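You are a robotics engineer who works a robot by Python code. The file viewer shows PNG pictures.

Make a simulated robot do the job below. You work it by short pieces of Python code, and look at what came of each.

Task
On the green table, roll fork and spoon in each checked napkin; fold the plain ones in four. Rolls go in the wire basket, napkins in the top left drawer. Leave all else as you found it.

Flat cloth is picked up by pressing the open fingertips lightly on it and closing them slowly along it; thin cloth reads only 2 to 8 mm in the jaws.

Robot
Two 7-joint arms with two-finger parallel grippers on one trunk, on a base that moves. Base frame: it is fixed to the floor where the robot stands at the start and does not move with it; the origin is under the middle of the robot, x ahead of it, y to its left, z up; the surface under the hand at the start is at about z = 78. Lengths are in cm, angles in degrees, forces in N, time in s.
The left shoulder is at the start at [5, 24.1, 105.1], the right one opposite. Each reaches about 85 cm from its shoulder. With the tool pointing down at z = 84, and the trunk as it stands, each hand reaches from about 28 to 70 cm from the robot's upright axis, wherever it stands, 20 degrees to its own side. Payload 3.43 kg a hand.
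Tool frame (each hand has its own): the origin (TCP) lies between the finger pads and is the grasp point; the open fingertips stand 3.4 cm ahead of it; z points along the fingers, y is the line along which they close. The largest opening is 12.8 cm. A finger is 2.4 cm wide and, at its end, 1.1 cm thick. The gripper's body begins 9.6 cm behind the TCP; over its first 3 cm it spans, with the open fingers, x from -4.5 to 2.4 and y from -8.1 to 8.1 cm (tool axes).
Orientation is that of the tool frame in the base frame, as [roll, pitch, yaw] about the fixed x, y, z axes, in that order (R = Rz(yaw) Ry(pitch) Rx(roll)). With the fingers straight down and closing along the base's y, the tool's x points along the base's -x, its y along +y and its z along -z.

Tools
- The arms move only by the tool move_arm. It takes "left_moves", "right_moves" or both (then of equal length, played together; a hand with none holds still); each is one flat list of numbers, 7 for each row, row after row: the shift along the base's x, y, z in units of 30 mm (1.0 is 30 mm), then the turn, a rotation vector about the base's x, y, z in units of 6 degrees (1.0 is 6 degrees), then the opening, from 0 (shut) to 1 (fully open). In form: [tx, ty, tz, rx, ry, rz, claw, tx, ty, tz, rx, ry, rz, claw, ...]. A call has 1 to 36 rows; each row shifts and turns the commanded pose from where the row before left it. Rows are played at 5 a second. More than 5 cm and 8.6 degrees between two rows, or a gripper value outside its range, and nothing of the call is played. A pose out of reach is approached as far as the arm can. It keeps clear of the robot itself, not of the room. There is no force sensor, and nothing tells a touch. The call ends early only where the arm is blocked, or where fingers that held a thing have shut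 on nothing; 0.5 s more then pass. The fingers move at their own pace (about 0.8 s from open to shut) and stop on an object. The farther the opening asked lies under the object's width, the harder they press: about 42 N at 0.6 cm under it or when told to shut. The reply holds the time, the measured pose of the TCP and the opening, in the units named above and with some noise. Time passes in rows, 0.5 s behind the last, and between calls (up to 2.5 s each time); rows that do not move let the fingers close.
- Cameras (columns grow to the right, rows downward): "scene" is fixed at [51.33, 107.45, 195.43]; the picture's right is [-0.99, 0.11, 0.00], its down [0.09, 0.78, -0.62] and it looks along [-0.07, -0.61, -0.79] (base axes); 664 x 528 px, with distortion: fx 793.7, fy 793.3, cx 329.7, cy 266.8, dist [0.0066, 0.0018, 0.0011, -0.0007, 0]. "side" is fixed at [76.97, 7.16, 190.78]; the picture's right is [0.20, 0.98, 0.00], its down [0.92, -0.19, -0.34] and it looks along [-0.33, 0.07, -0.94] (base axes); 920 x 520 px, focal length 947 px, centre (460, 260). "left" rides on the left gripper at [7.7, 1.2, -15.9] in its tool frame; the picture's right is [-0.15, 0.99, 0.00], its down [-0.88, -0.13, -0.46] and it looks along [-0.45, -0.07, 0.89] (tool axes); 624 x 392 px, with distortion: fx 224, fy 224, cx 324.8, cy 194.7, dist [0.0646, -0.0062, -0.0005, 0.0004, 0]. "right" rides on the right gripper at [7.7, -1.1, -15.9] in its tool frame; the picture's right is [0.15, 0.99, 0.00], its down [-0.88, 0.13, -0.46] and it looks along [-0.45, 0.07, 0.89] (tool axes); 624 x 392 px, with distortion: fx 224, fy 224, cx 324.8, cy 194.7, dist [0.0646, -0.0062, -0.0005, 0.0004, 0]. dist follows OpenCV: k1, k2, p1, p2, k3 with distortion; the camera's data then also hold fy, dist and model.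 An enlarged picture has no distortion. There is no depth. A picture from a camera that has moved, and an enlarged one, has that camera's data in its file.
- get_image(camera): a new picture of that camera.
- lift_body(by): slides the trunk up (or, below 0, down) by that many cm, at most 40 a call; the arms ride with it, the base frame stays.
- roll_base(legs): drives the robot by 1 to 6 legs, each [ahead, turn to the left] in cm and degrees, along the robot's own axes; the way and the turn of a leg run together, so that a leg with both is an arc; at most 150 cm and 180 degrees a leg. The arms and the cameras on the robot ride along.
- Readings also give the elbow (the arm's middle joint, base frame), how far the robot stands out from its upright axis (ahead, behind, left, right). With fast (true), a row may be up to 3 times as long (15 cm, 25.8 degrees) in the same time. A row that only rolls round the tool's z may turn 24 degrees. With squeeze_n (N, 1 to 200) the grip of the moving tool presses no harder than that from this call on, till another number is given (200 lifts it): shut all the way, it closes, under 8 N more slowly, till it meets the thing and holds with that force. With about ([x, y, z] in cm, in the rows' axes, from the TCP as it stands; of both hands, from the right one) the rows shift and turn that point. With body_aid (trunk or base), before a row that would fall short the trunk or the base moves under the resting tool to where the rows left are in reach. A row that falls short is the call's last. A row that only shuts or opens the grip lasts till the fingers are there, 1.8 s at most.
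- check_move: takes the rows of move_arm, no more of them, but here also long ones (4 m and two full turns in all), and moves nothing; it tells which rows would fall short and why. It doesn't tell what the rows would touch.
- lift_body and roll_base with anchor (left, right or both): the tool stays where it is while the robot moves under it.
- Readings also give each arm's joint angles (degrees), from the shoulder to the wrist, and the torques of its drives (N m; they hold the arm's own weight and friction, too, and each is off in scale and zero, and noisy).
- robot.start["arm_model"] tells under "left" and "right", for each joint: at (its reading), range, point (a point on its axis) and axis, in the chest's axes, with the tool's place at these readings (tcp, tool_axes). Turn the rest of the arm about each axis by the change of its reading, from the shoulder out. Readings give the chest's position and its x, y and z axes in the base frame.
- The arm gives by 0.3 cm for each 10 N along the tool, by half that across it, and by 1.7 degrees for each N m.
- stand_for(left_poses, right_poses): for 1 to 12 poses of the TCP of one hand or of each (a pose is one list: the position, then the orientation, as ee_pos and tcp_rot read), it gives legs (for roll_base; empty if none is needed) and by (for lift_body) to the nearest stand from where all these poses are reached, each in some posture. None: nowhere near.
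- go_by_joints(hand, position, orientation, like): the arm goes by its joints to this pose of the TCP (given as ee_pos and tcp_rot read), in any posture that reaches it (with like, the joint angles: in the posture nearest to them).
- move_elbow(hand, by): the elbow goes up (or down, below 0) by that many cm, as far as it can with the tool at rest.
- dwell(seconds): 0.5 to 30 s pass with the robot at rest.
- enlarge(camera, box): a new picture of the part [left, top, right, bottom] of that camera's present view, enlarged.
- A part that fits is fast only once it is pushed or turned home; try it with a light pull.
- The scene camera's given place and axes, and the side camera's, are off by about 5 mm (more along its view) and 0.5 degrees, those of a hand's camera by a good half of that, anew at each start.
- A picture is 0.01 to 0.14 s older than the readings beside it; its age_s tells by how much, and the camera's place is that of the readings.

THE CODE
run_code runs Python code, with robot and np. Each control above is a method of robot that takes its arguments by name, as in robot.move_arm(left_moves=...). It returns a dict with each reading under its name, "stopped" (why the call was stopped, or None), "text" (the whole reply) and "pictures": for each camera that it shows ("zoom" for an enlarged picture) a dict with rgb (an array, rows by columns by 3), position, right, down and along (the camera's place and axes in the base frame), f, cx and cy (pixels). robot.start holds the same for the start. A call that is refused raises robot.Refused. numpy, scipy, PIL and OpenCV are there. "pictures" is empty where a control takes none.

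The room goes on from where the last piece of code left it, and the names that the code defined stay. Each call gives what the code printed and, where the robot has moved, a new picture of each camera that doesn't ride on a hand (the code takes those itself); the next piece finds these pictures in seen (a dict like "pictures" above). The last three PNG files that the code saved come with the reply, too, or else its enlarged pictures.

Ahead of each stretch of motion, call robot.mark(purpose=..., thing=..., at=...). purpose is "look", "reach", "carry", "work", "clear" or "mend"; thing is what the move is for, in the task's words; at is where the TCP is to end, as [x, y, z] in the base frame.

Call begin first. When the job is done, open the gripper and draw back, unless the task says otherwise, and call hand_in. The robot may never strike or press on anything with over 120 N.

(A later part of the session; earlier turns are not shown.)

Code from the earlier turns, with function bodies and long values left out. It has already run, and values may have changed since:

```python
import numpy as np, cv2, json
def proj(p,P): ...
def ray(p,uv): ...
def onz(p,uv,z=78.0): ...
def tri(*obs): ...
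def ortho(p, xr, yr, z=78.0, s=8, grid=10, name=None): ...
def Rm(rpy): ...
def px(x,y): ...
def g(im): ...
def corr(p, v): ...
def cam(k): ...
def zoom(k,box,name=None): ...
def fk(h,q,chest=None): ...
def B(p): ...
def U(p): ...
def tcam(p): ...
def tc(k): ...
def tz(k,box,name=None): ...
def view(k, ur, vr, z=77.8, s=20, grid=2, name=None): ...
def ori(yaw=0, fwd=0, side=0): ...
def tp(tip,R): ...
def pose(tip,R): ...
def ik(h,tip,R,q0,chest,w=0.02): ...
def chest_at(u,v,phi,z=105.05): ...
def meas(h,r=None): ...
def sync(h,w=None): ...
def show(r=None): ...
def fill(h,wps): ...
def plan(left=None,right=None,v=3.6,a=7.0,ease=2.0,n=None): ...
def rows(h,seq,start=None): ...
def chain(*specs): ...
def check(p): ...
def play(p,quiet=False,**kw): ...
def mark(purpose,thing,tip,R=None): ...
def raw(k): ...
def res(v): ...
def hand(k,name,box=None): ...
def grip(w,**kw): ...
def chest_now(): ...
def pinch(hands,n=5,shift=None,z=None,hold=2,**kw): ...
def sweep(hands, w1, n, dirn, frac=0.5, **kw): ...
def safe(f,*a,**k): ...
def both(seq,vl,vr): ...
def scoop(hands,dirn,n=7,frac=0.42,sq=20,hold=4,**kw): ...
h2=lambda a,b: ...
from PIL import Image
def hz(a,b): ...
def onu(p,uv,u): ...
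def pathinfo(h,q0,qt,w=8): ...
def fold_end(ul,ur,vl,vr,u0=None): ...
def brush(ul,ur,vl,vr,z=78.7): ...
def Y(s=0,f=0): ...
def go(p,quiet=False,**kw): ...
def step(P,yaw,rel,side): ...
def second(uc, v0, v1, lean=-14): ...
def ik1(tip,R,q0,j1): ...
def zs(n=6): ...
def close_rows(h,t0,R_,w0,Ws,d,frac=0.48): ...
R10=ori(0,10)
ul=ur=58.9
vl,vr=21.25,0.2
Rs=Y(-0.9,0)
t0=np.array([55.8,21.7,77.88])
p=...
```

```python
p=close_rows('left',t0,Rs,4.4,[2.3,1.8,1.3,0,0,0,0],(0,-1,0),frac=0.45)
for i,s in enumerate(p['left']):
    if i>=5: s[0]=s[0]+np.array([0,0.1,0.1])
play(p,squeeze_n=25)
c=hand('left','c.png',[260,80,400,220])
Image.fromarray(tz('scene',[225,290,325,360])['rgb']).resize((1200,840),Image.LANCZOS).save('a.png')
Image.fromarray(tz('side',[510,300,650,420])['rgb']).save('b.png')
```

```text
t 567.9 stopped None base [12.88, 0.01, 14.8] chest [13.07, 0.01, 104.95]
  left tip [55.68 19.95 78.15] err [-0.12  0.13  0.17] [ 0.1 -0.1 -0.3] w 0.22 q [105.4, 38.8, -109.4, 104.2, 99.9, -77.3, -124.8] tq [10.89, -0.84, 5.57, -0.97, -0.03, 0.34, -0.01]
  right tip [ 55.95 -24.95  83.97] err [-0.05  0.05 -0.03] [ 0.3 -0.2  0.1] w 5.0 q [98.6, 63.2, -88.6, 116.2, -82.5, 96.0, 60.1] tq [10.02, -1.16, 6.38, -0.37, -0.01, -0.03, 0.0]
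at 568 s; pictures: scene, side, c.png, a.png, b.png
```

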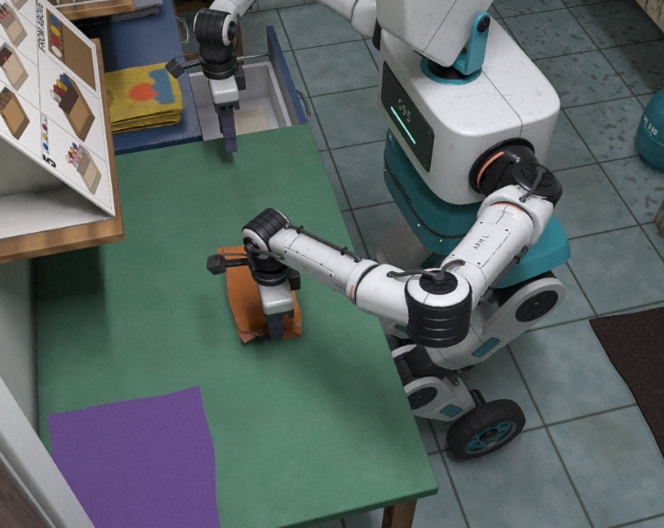

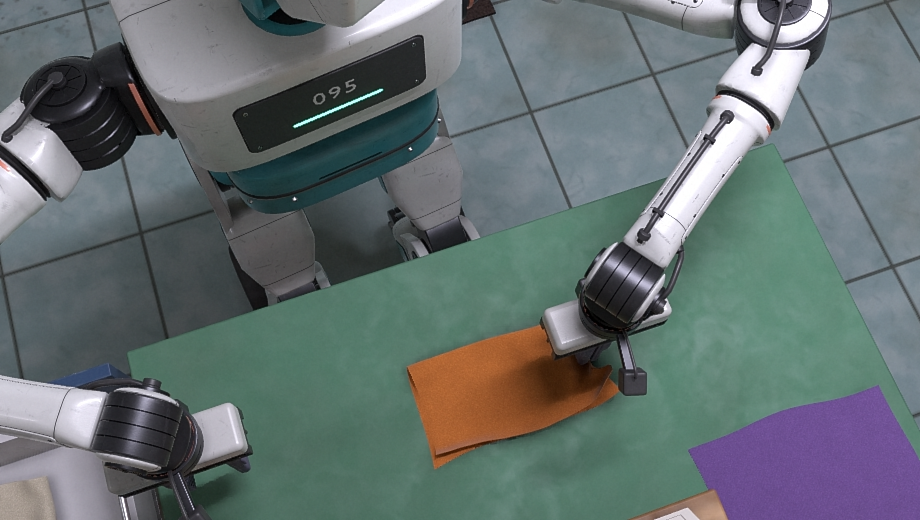

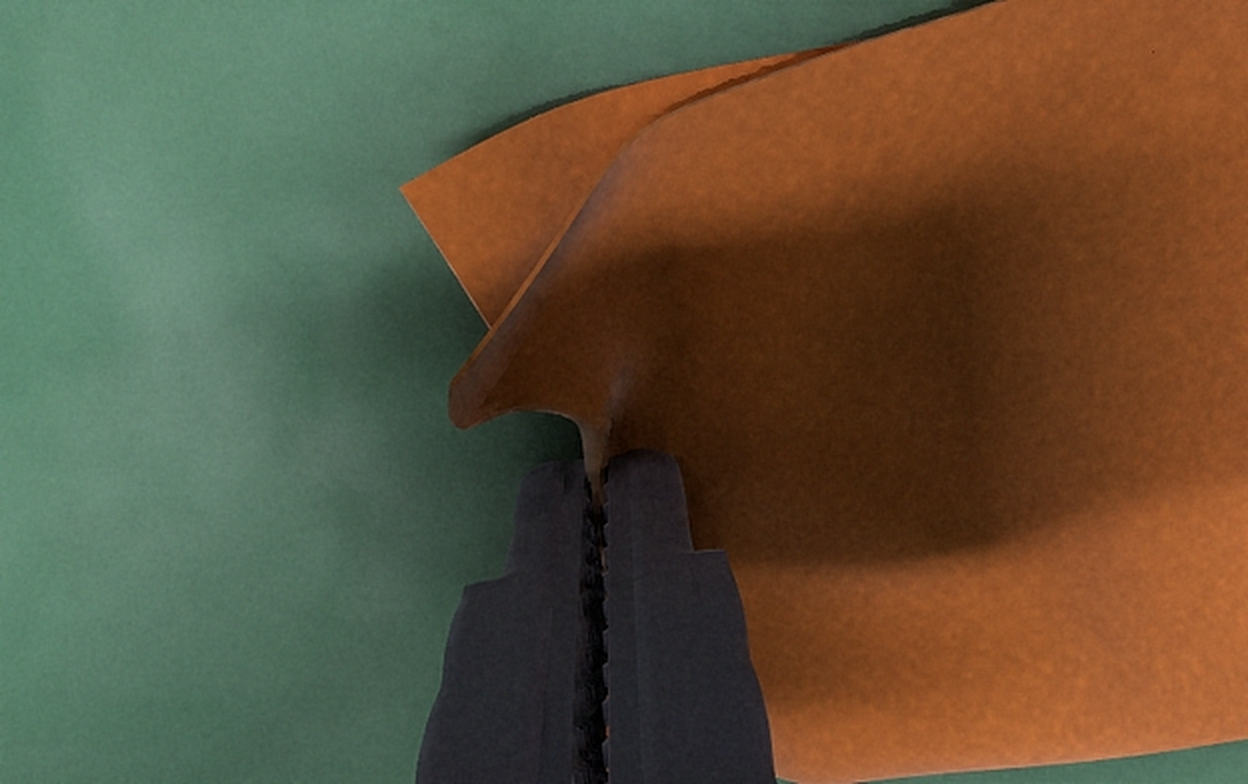

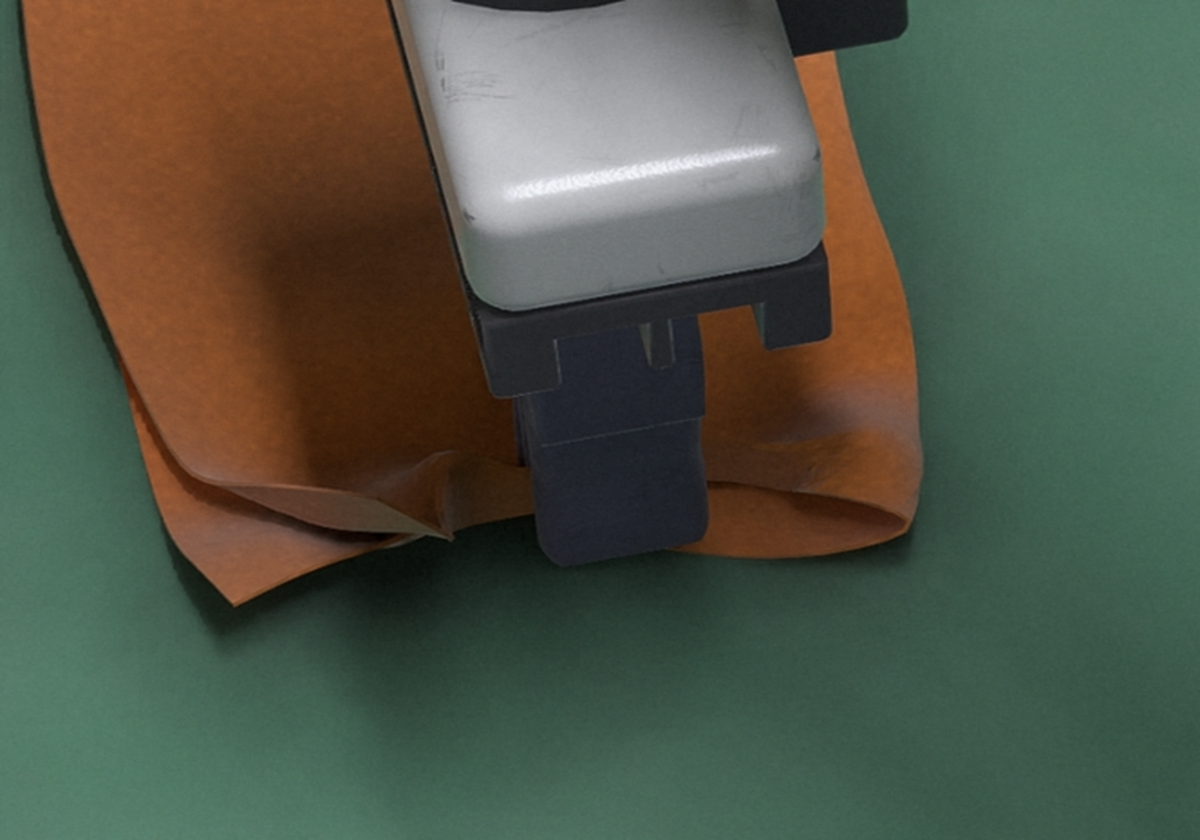

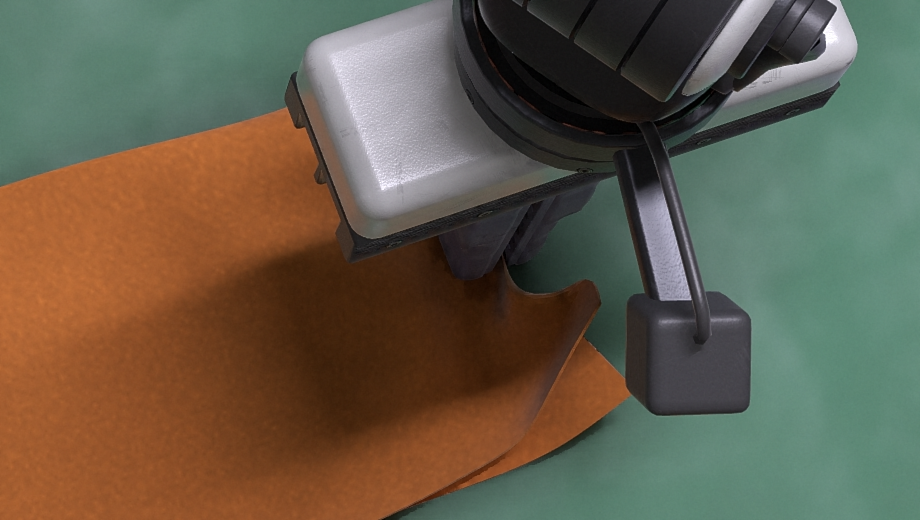

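```python
mark('work','orange napkin',(55.7,1.0,79.3),Y(12,0))
go(chain(dict(left=[((55.75,19.5,80.4),Y(0,0),0)],n=5)))
c=hand('left','c.png',[260,80,400,220])
Image.fromarray(tz('scene',[225,285,325,355])['rgb']).resize((1200,840),Image.LANCZOS).save('a.png')
Image.fromarray(tz('side',[510,300,650,420])['rgb']).save('b.png')
```

```text
check: 5 rows; every row is in reach
t 569.2 stopped None base [12.88, 0.01, 14.8] chest [13.09, 0.03, 104.95]
  left tip [55.64 19.62 80.43] err [-0.11  0.12  0.03] [ 0.   0.2 -0.3] w 0.22 q [107.4, 37.9, -107.6, 103.7, 102.0, -80.5, -124.3] tq [13.04, -0.38, 6.71, -1.07, -0.11, -0.06, 0.03]
  right tip [ 55.97 -24.93  83.97] err [-0.03  0.07 -0.03] [ 0.3 -0.2  0.1] w 5.0 q [98.6, 63.2, -88.6, 116.2, -82.5, 96.1, 60.1] tq [9.95, -1.2, 6.44, -0.27, -0.01, -0.01, -0.02]
at 570 s; pictures: scene, side, c.png, a.png, b.png
```

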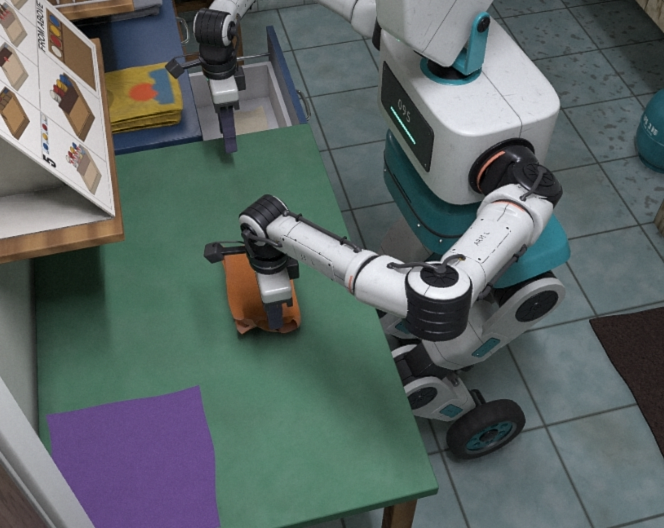

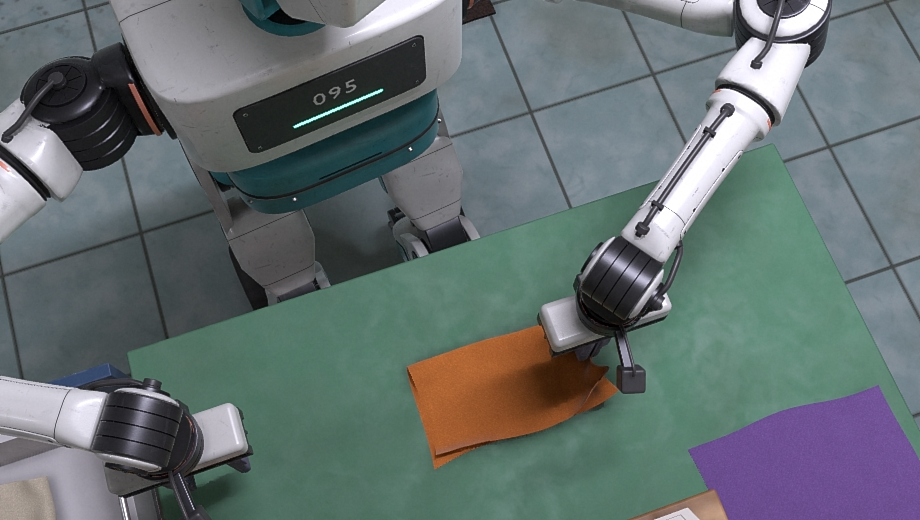

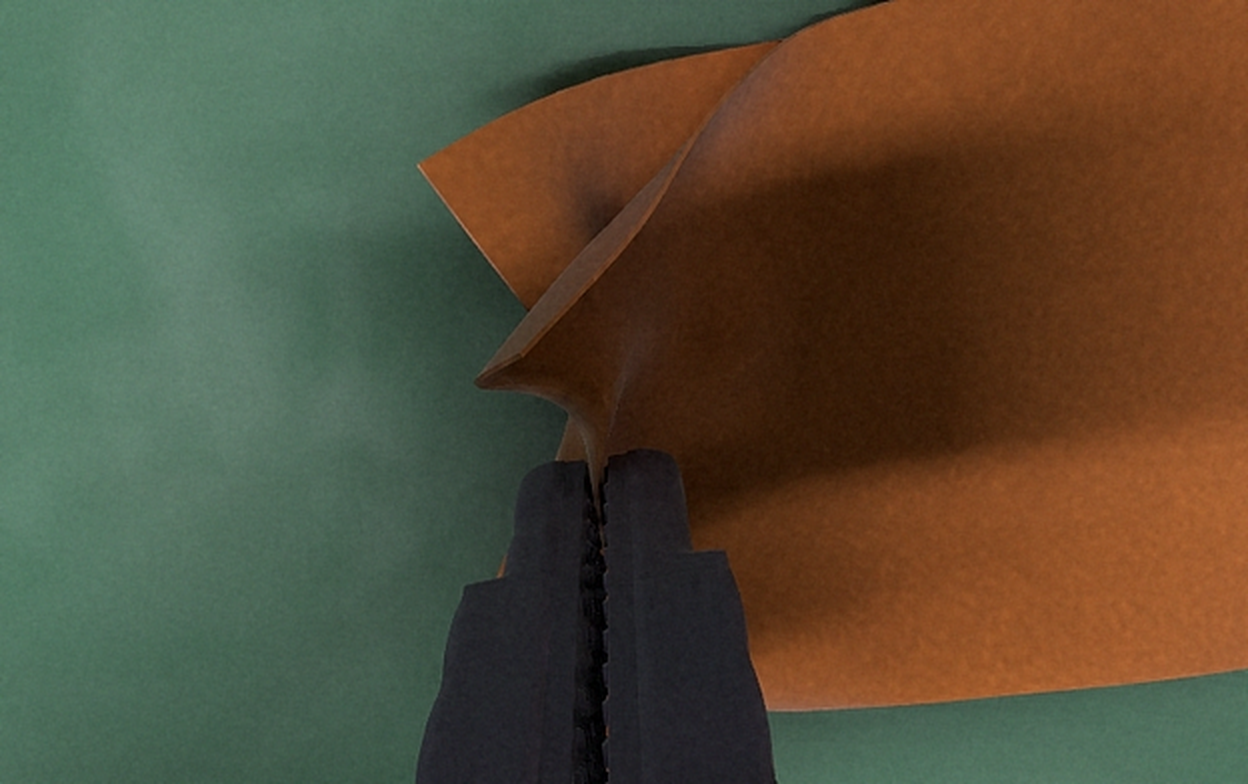

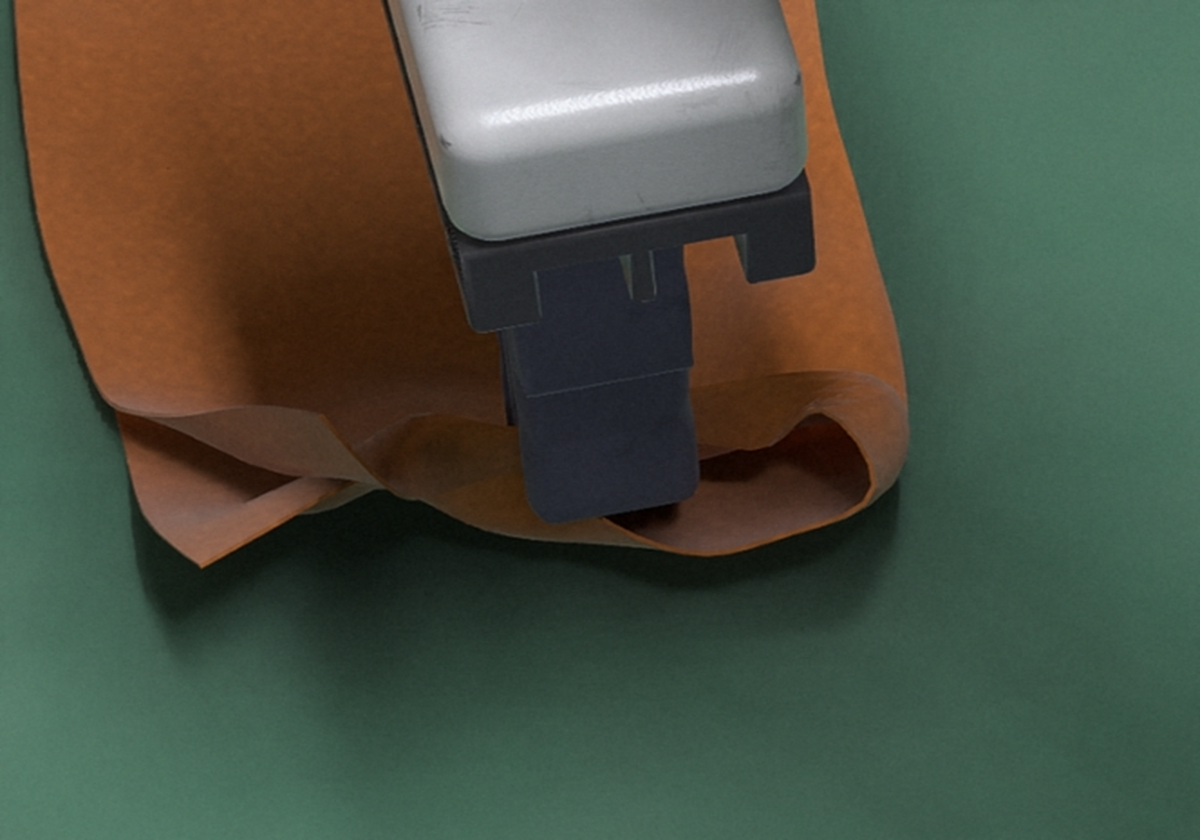

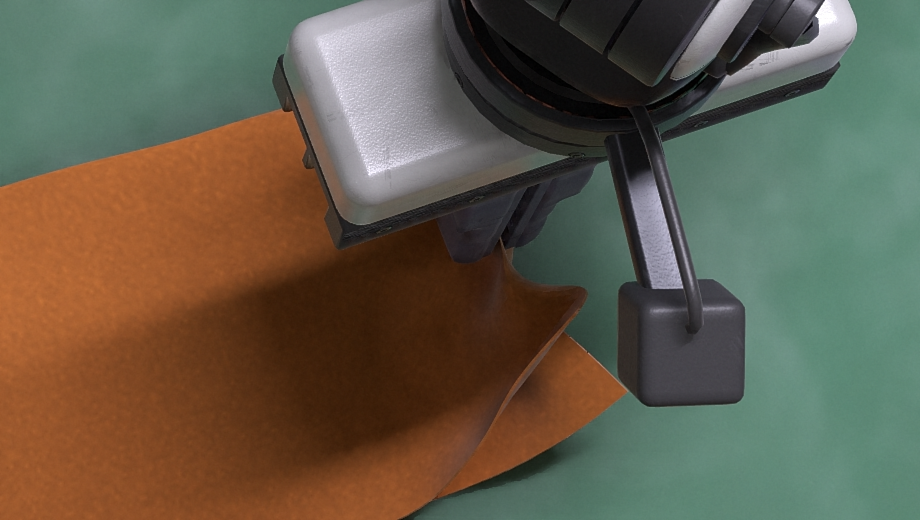

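```python
go(chain(dict(left=[((55.8,16.6,83.8),Y(2,0),0),((55.8,11.0,86.0),Y(6,0),0)],v=1.3)))
c=hand('left','c.png',[240,70,460,230])
Image.fromarray(tz('scene',[210,240,330,330])['rgb']).resize((1200,900),Image.LANCZOS).save('a.png')
b=view('side',(44,68),(-8,26),s=28,name='b.png')
```

```text
check: 11 rows; every row is in reach
t 572.3 stopped None base [12.88, 0.02, 14.8] chest [13.1, 0.03, 104.99]
  left tip [55.74 11.07 86.  ] err [-0.06  0.07 -0.  ] [-0.3 -0.2 -0.1] w 0.22 q [112.2, 20.2, -103.2, 96.2, 107.8, -88.1, -114.3] tq [12.85, 0.01, 6.75, -1.87, -0.08, -0.09, 0.07]
  right tip [ 55.98 -24.92  83.96] err [-0.02  0.08 -0.04] [ 0.3 -0.2  0.1] w 5.0 q [98.6, 63.2, -88.7, 116.3, -82.6, 96.0, 60.1] tq [10.04, -0.71, 6.41, -0.45, -0.01, 0.0, -0.01]
at 572 s; pictures: scene, side, c.png, a.png, b.png
```

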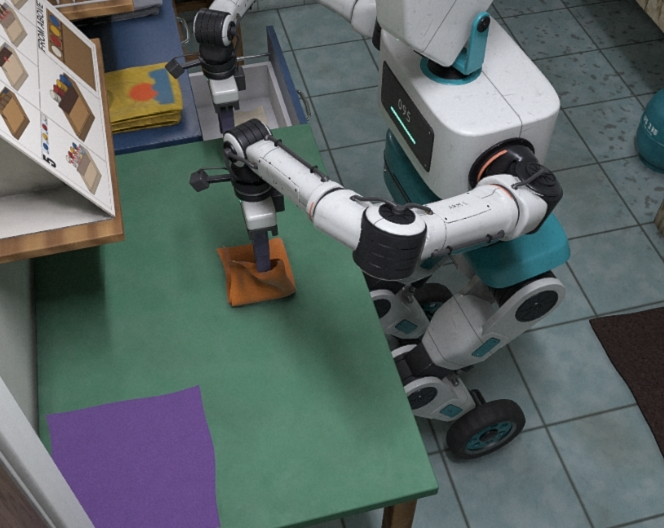

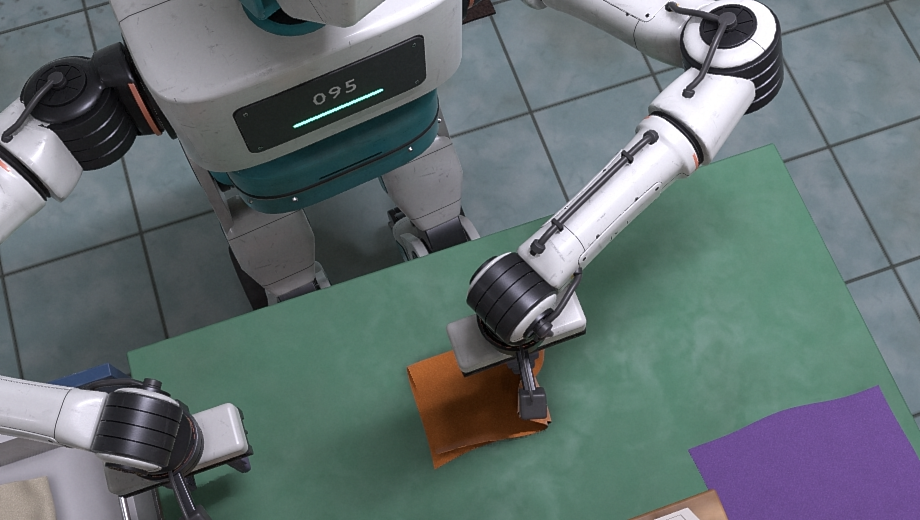

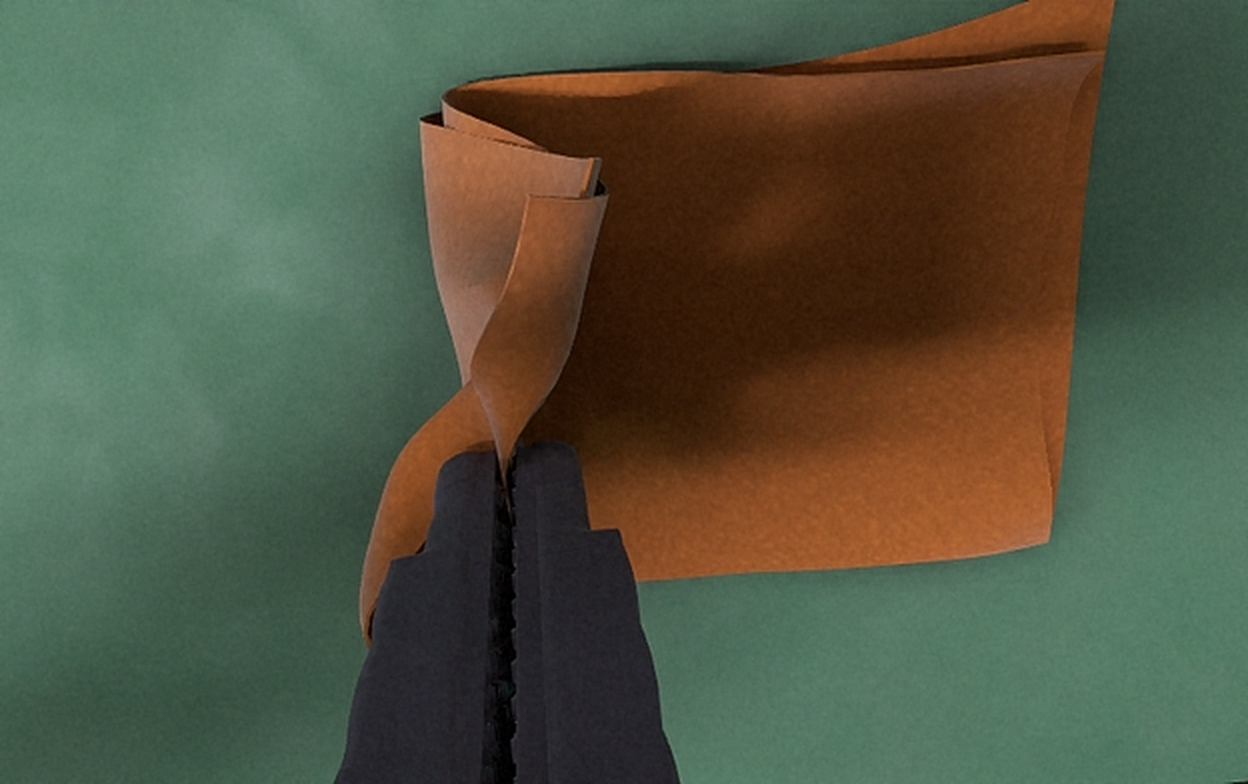

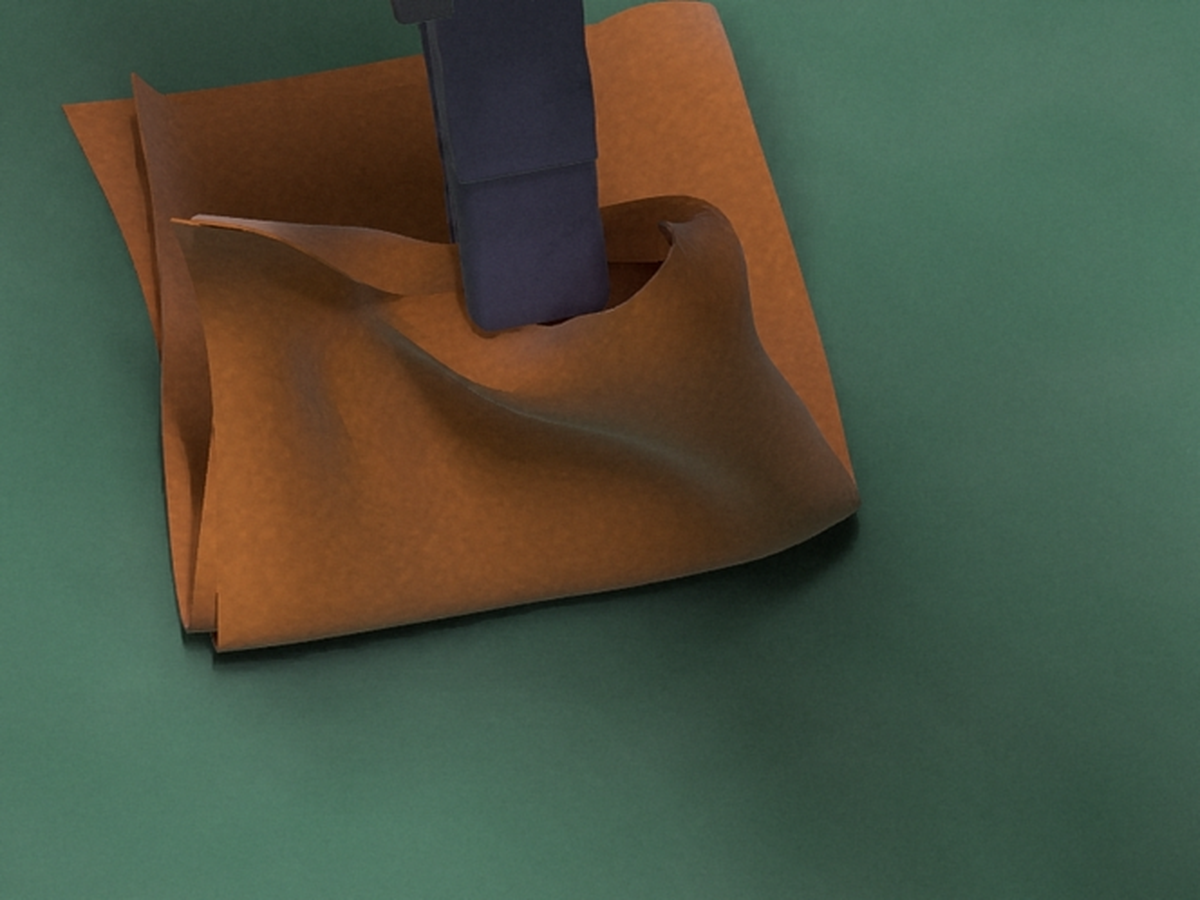

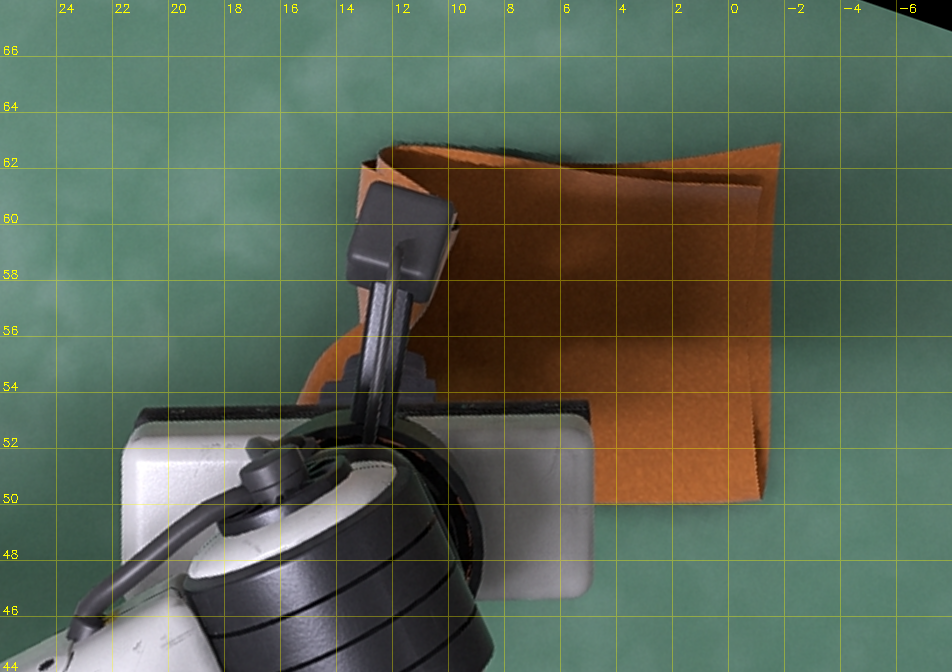

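```python
ve=1.6; uu=55.9
go(chain(dict(left=[((uu,5.2,84.0),Y(9,0),0),((uu,ve+0.7,81.0),Y(12,0),0),((uu,ve,79.3),Y(11,0),0)],v=1.1)),quiet=True)
c=hand('left','c.png',[200,70,420,230])
p=chain(dict(left=[((uu,ve,79.25),Y(7,0),2.6)],n=1),
        dict(left=[((uu,ve-0.6,79.15),Y(4,0),2.6)],n=3),
        dict(left=[((uu,ve-5.2,79.0),Y(0,0),2.6)],n=6),
        dict(left=[((uu,ve-5.2,81.8),Y(0,0),2.6)],n=2))
go(p)
a=hand('left','a.png',[160,60,400,220])
b=view('left',(46,66),(-8,16),s=40,name='b.png')
```

```text
check: 14 rows; every row is in reach
check: 12 rows; every row is in reach
t 578.2 stopped None base [12.88, 0.01, 14.8] chest [13.09, 0.02, 105.04]
  left tip [55.82 -3.5  81.85] err [-0.08  0.1   0.05] [-0.1  0.1  0. ] w 2.59 q [105.1, 0.1, -101.1, 82.2, 106.7, -81.4, -107.4] tq [13.36, 1.13, 6.55, -1.69, -0.03, -0.09, -0.05]
  right tip [ 55.97 -24.95  83.99] err [-0.03  0.05 -0.01] [ 0.3 -0.2  0.1] w 5.0 q [98.5, 63.3, -88.7, 116.2, -82.6, 96.0, 60.1] tq [10.19, -0.85, 6.51, -0.26, -0.01, -0.01, -0.02]
at 578 s; pictures: scene, side, c.png, a.png, b.png
```

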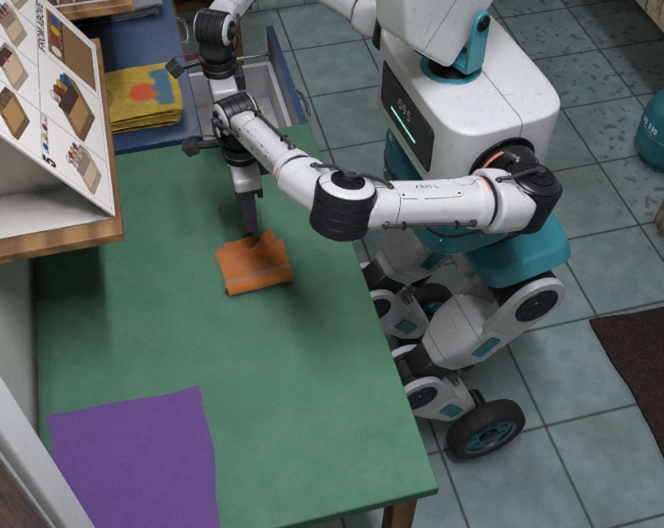

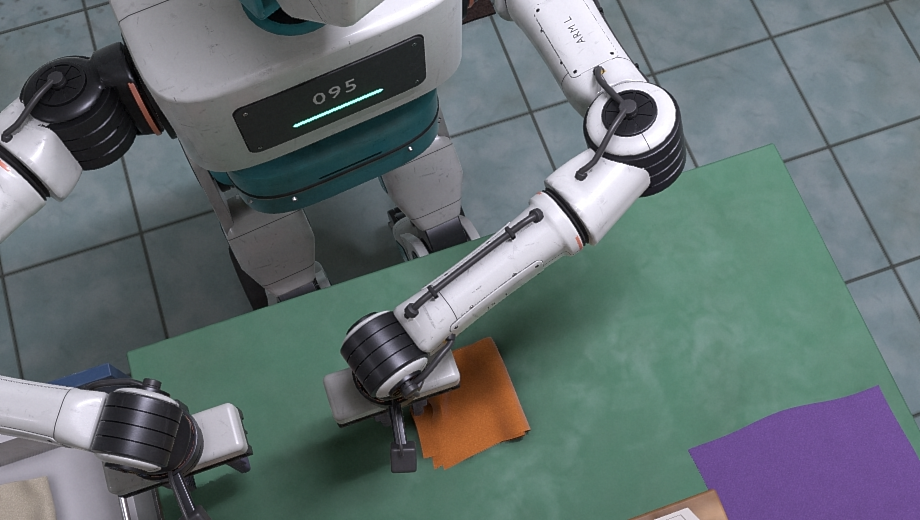

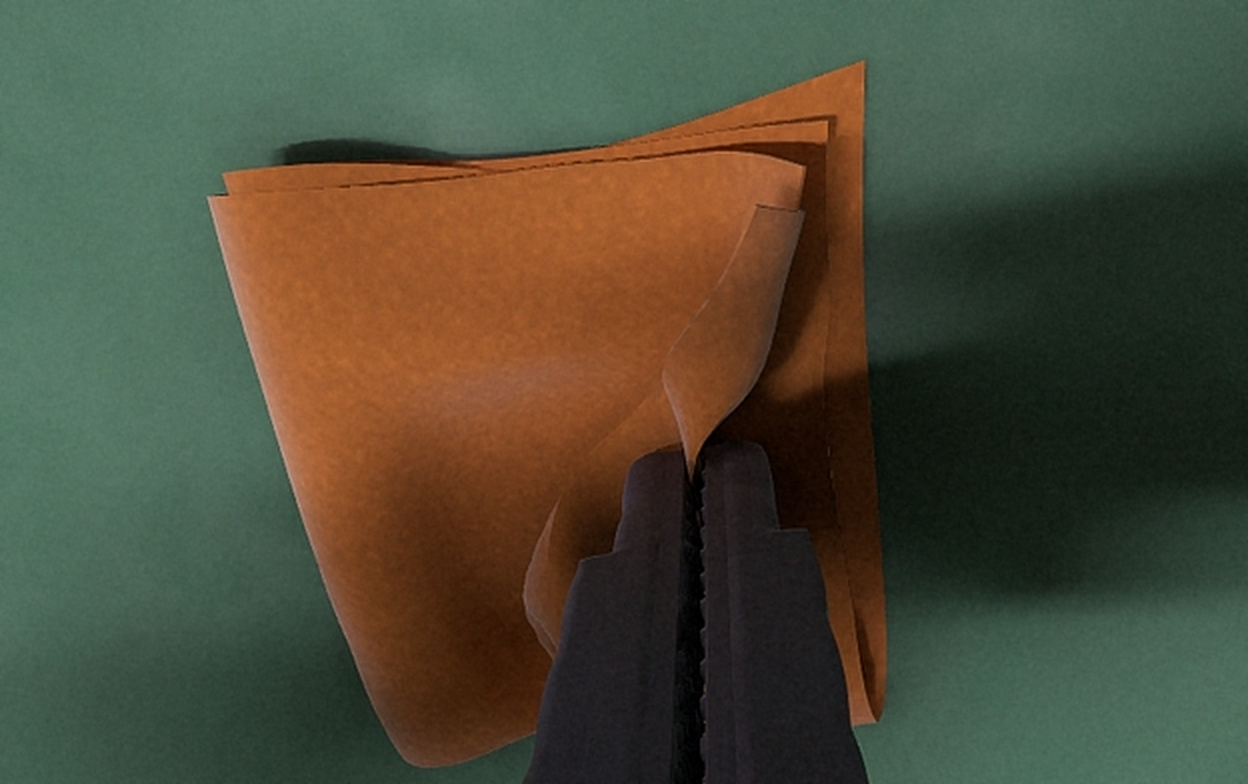

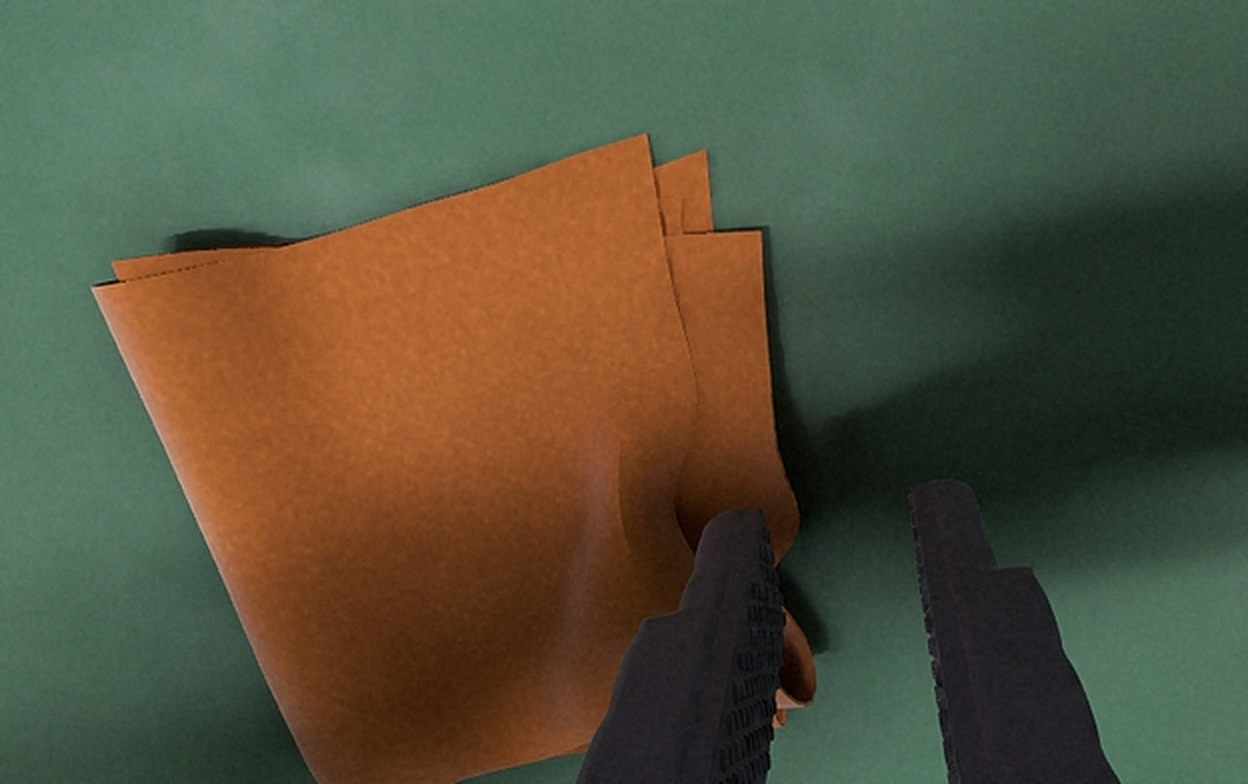

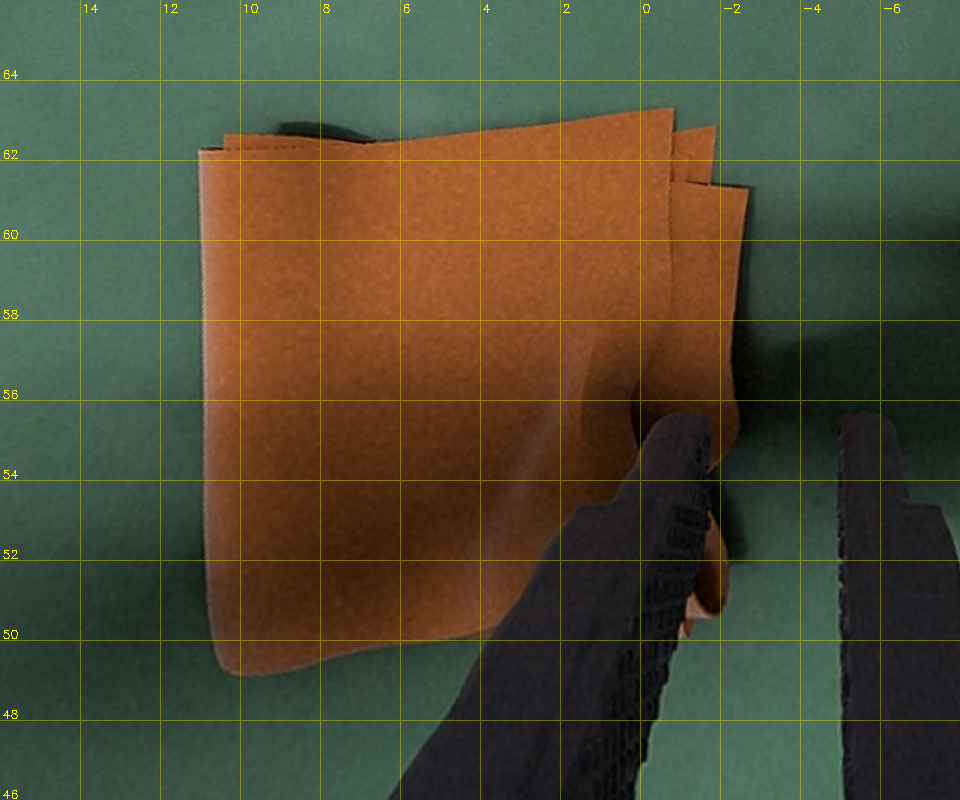

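```python
Rs=Y(6,0); t0=np.array([59.2,-1.6,78.1])
mark('work','orange napkin',(59.2,-2.4,78.1),Rs)
go(chain(dict(left=[((58.6,-2.0,81),Y(4,0),2.1),((59.2,-1.6,79.0),Rs,2.1)],v=1.8),dict(left=[(t0,Rs,2.1)],n=2)),quiet=True)
try: play(close_rows('left',t0,Rs,2.1,[1.7,1.3,0.9,0.5,0.5],(0,-1,0),frac=0.5),squeeze_n=20)
except RuntimeError: sync('left',0.5)
a=hand('left','a.png',[160,80,400,240])
b=view('left',(46,66),(-8,16),s=40,name='b.png')
```

```text
check: 7 rows; every row is in reach
t 581.4 stopped None base [12.88, 0.01, 14.8] chest [13.07, 0.03, 105.01]
  left tip [59.16 -2.22 78.24] err [-0.04  0.18  0.14] [ 0.   0.1 -0.4] w 0.61 q [101.6, -6.0, -105.9, 70.4, 104.5, -83.8, -113.7] tq [12.17, 0.99, 5.17, -1.4, -0.06, 0.46, 0.05]
  right tip [ 55.96 -24.94  83.99] err [-0.04  0.06 -0.01] [ 0.3 -0.2  0.1] w 5.0 q [98.6, 63.3, -88.7, 116.2, -82.6, 96.0, 60.1] tq [10.21, -1.28, 6.51, -0.45, -0.01, 0.01, -0.01]
at 581 s; pictures: scene, side, a.png, b.png
```

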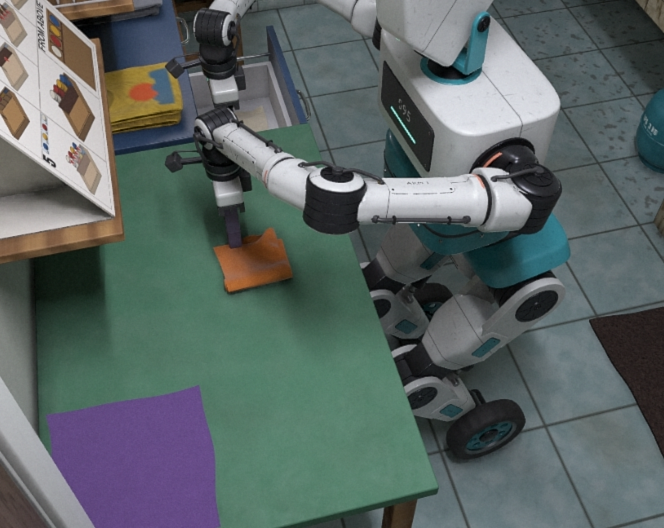

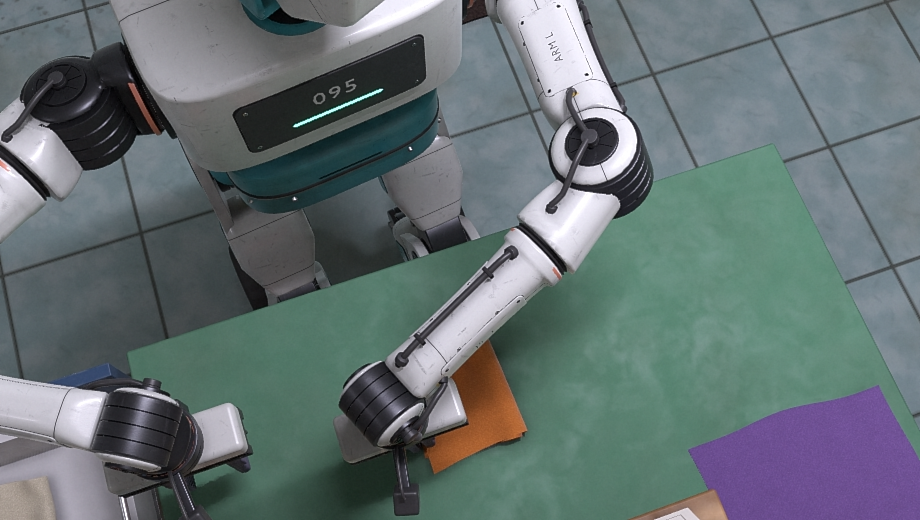

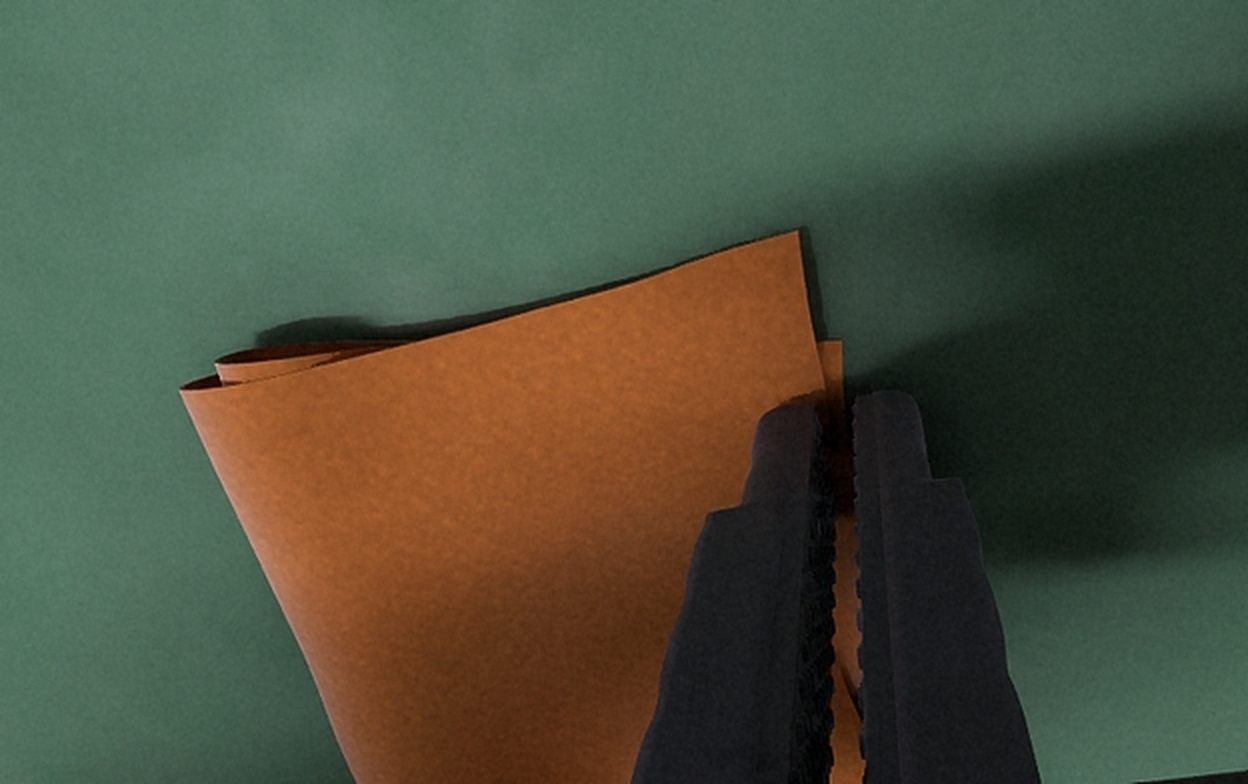

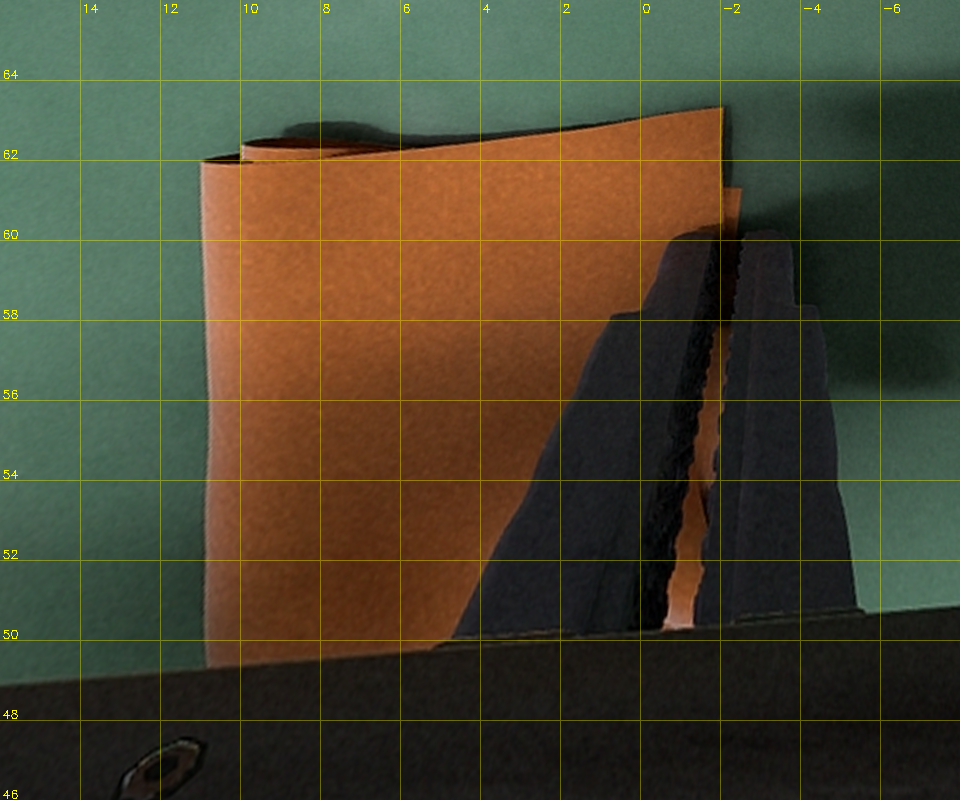

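```python
mark('reach','orange napkin',(55.9,8.4,77.9),Y(-2.3,0))
p=chain(dict(left=[((59.2,-1.6,80.6),Y(4,0),2),((61,10,85),ori(-140),5),((65,25,86),ori(-80,3),9),((71,37,84),ori(-20,8),12.6),((73.8,39.6,81),R10,12.6)],
             right=[((56,-25,84),Y(0,0),5),((56,-21,84),Y(0,0),5),((56,-8,84),Y(0,0),5),((55.9,5,83),Y(-1,0),5),((55.9,8.2,81.2),Y(-2.3,0),5)]))
go(p)
a=view('scene',(46,66),(-8,16),s=40,name='a.png')
b=view('right',(46,66),(-8,16),s=40,name='b.png')
c=view('side',(46,66),(-8,16),s=40,name='c.png')
```

```text
check: 31 rows; every row is in reach
t 588.1 stopped None base [12.88, 0.01, 14.8] chest [13.09, 0.03, 104.95]
  left tip [73.76 39.74 81.  ] err [-0.04  0.14  0.  ] [-0.  -0.3 -0.3] w 12.31 q [106.1, 33.3, -121.8, 52.3, 113.6, -70.9, 6.5] tq [16.16, -1.39, 5.06, -2.58, -0.05, 0.09, -0.05]
  right tip [55.9   8.13 81.15] err [-0.   -0.07 -0.05] [ 0.1 -0.2  0. ] w 5.0 q [96.9, 1.8, -92.8, 80.5, -83.2, 90.8, 85.2] tq [14.42, 1.02, 6.85, 0.01, -0.07, -0.04, 0.03]
at 588 s; pictures: scene, side, a.png, b.png, c.png
```

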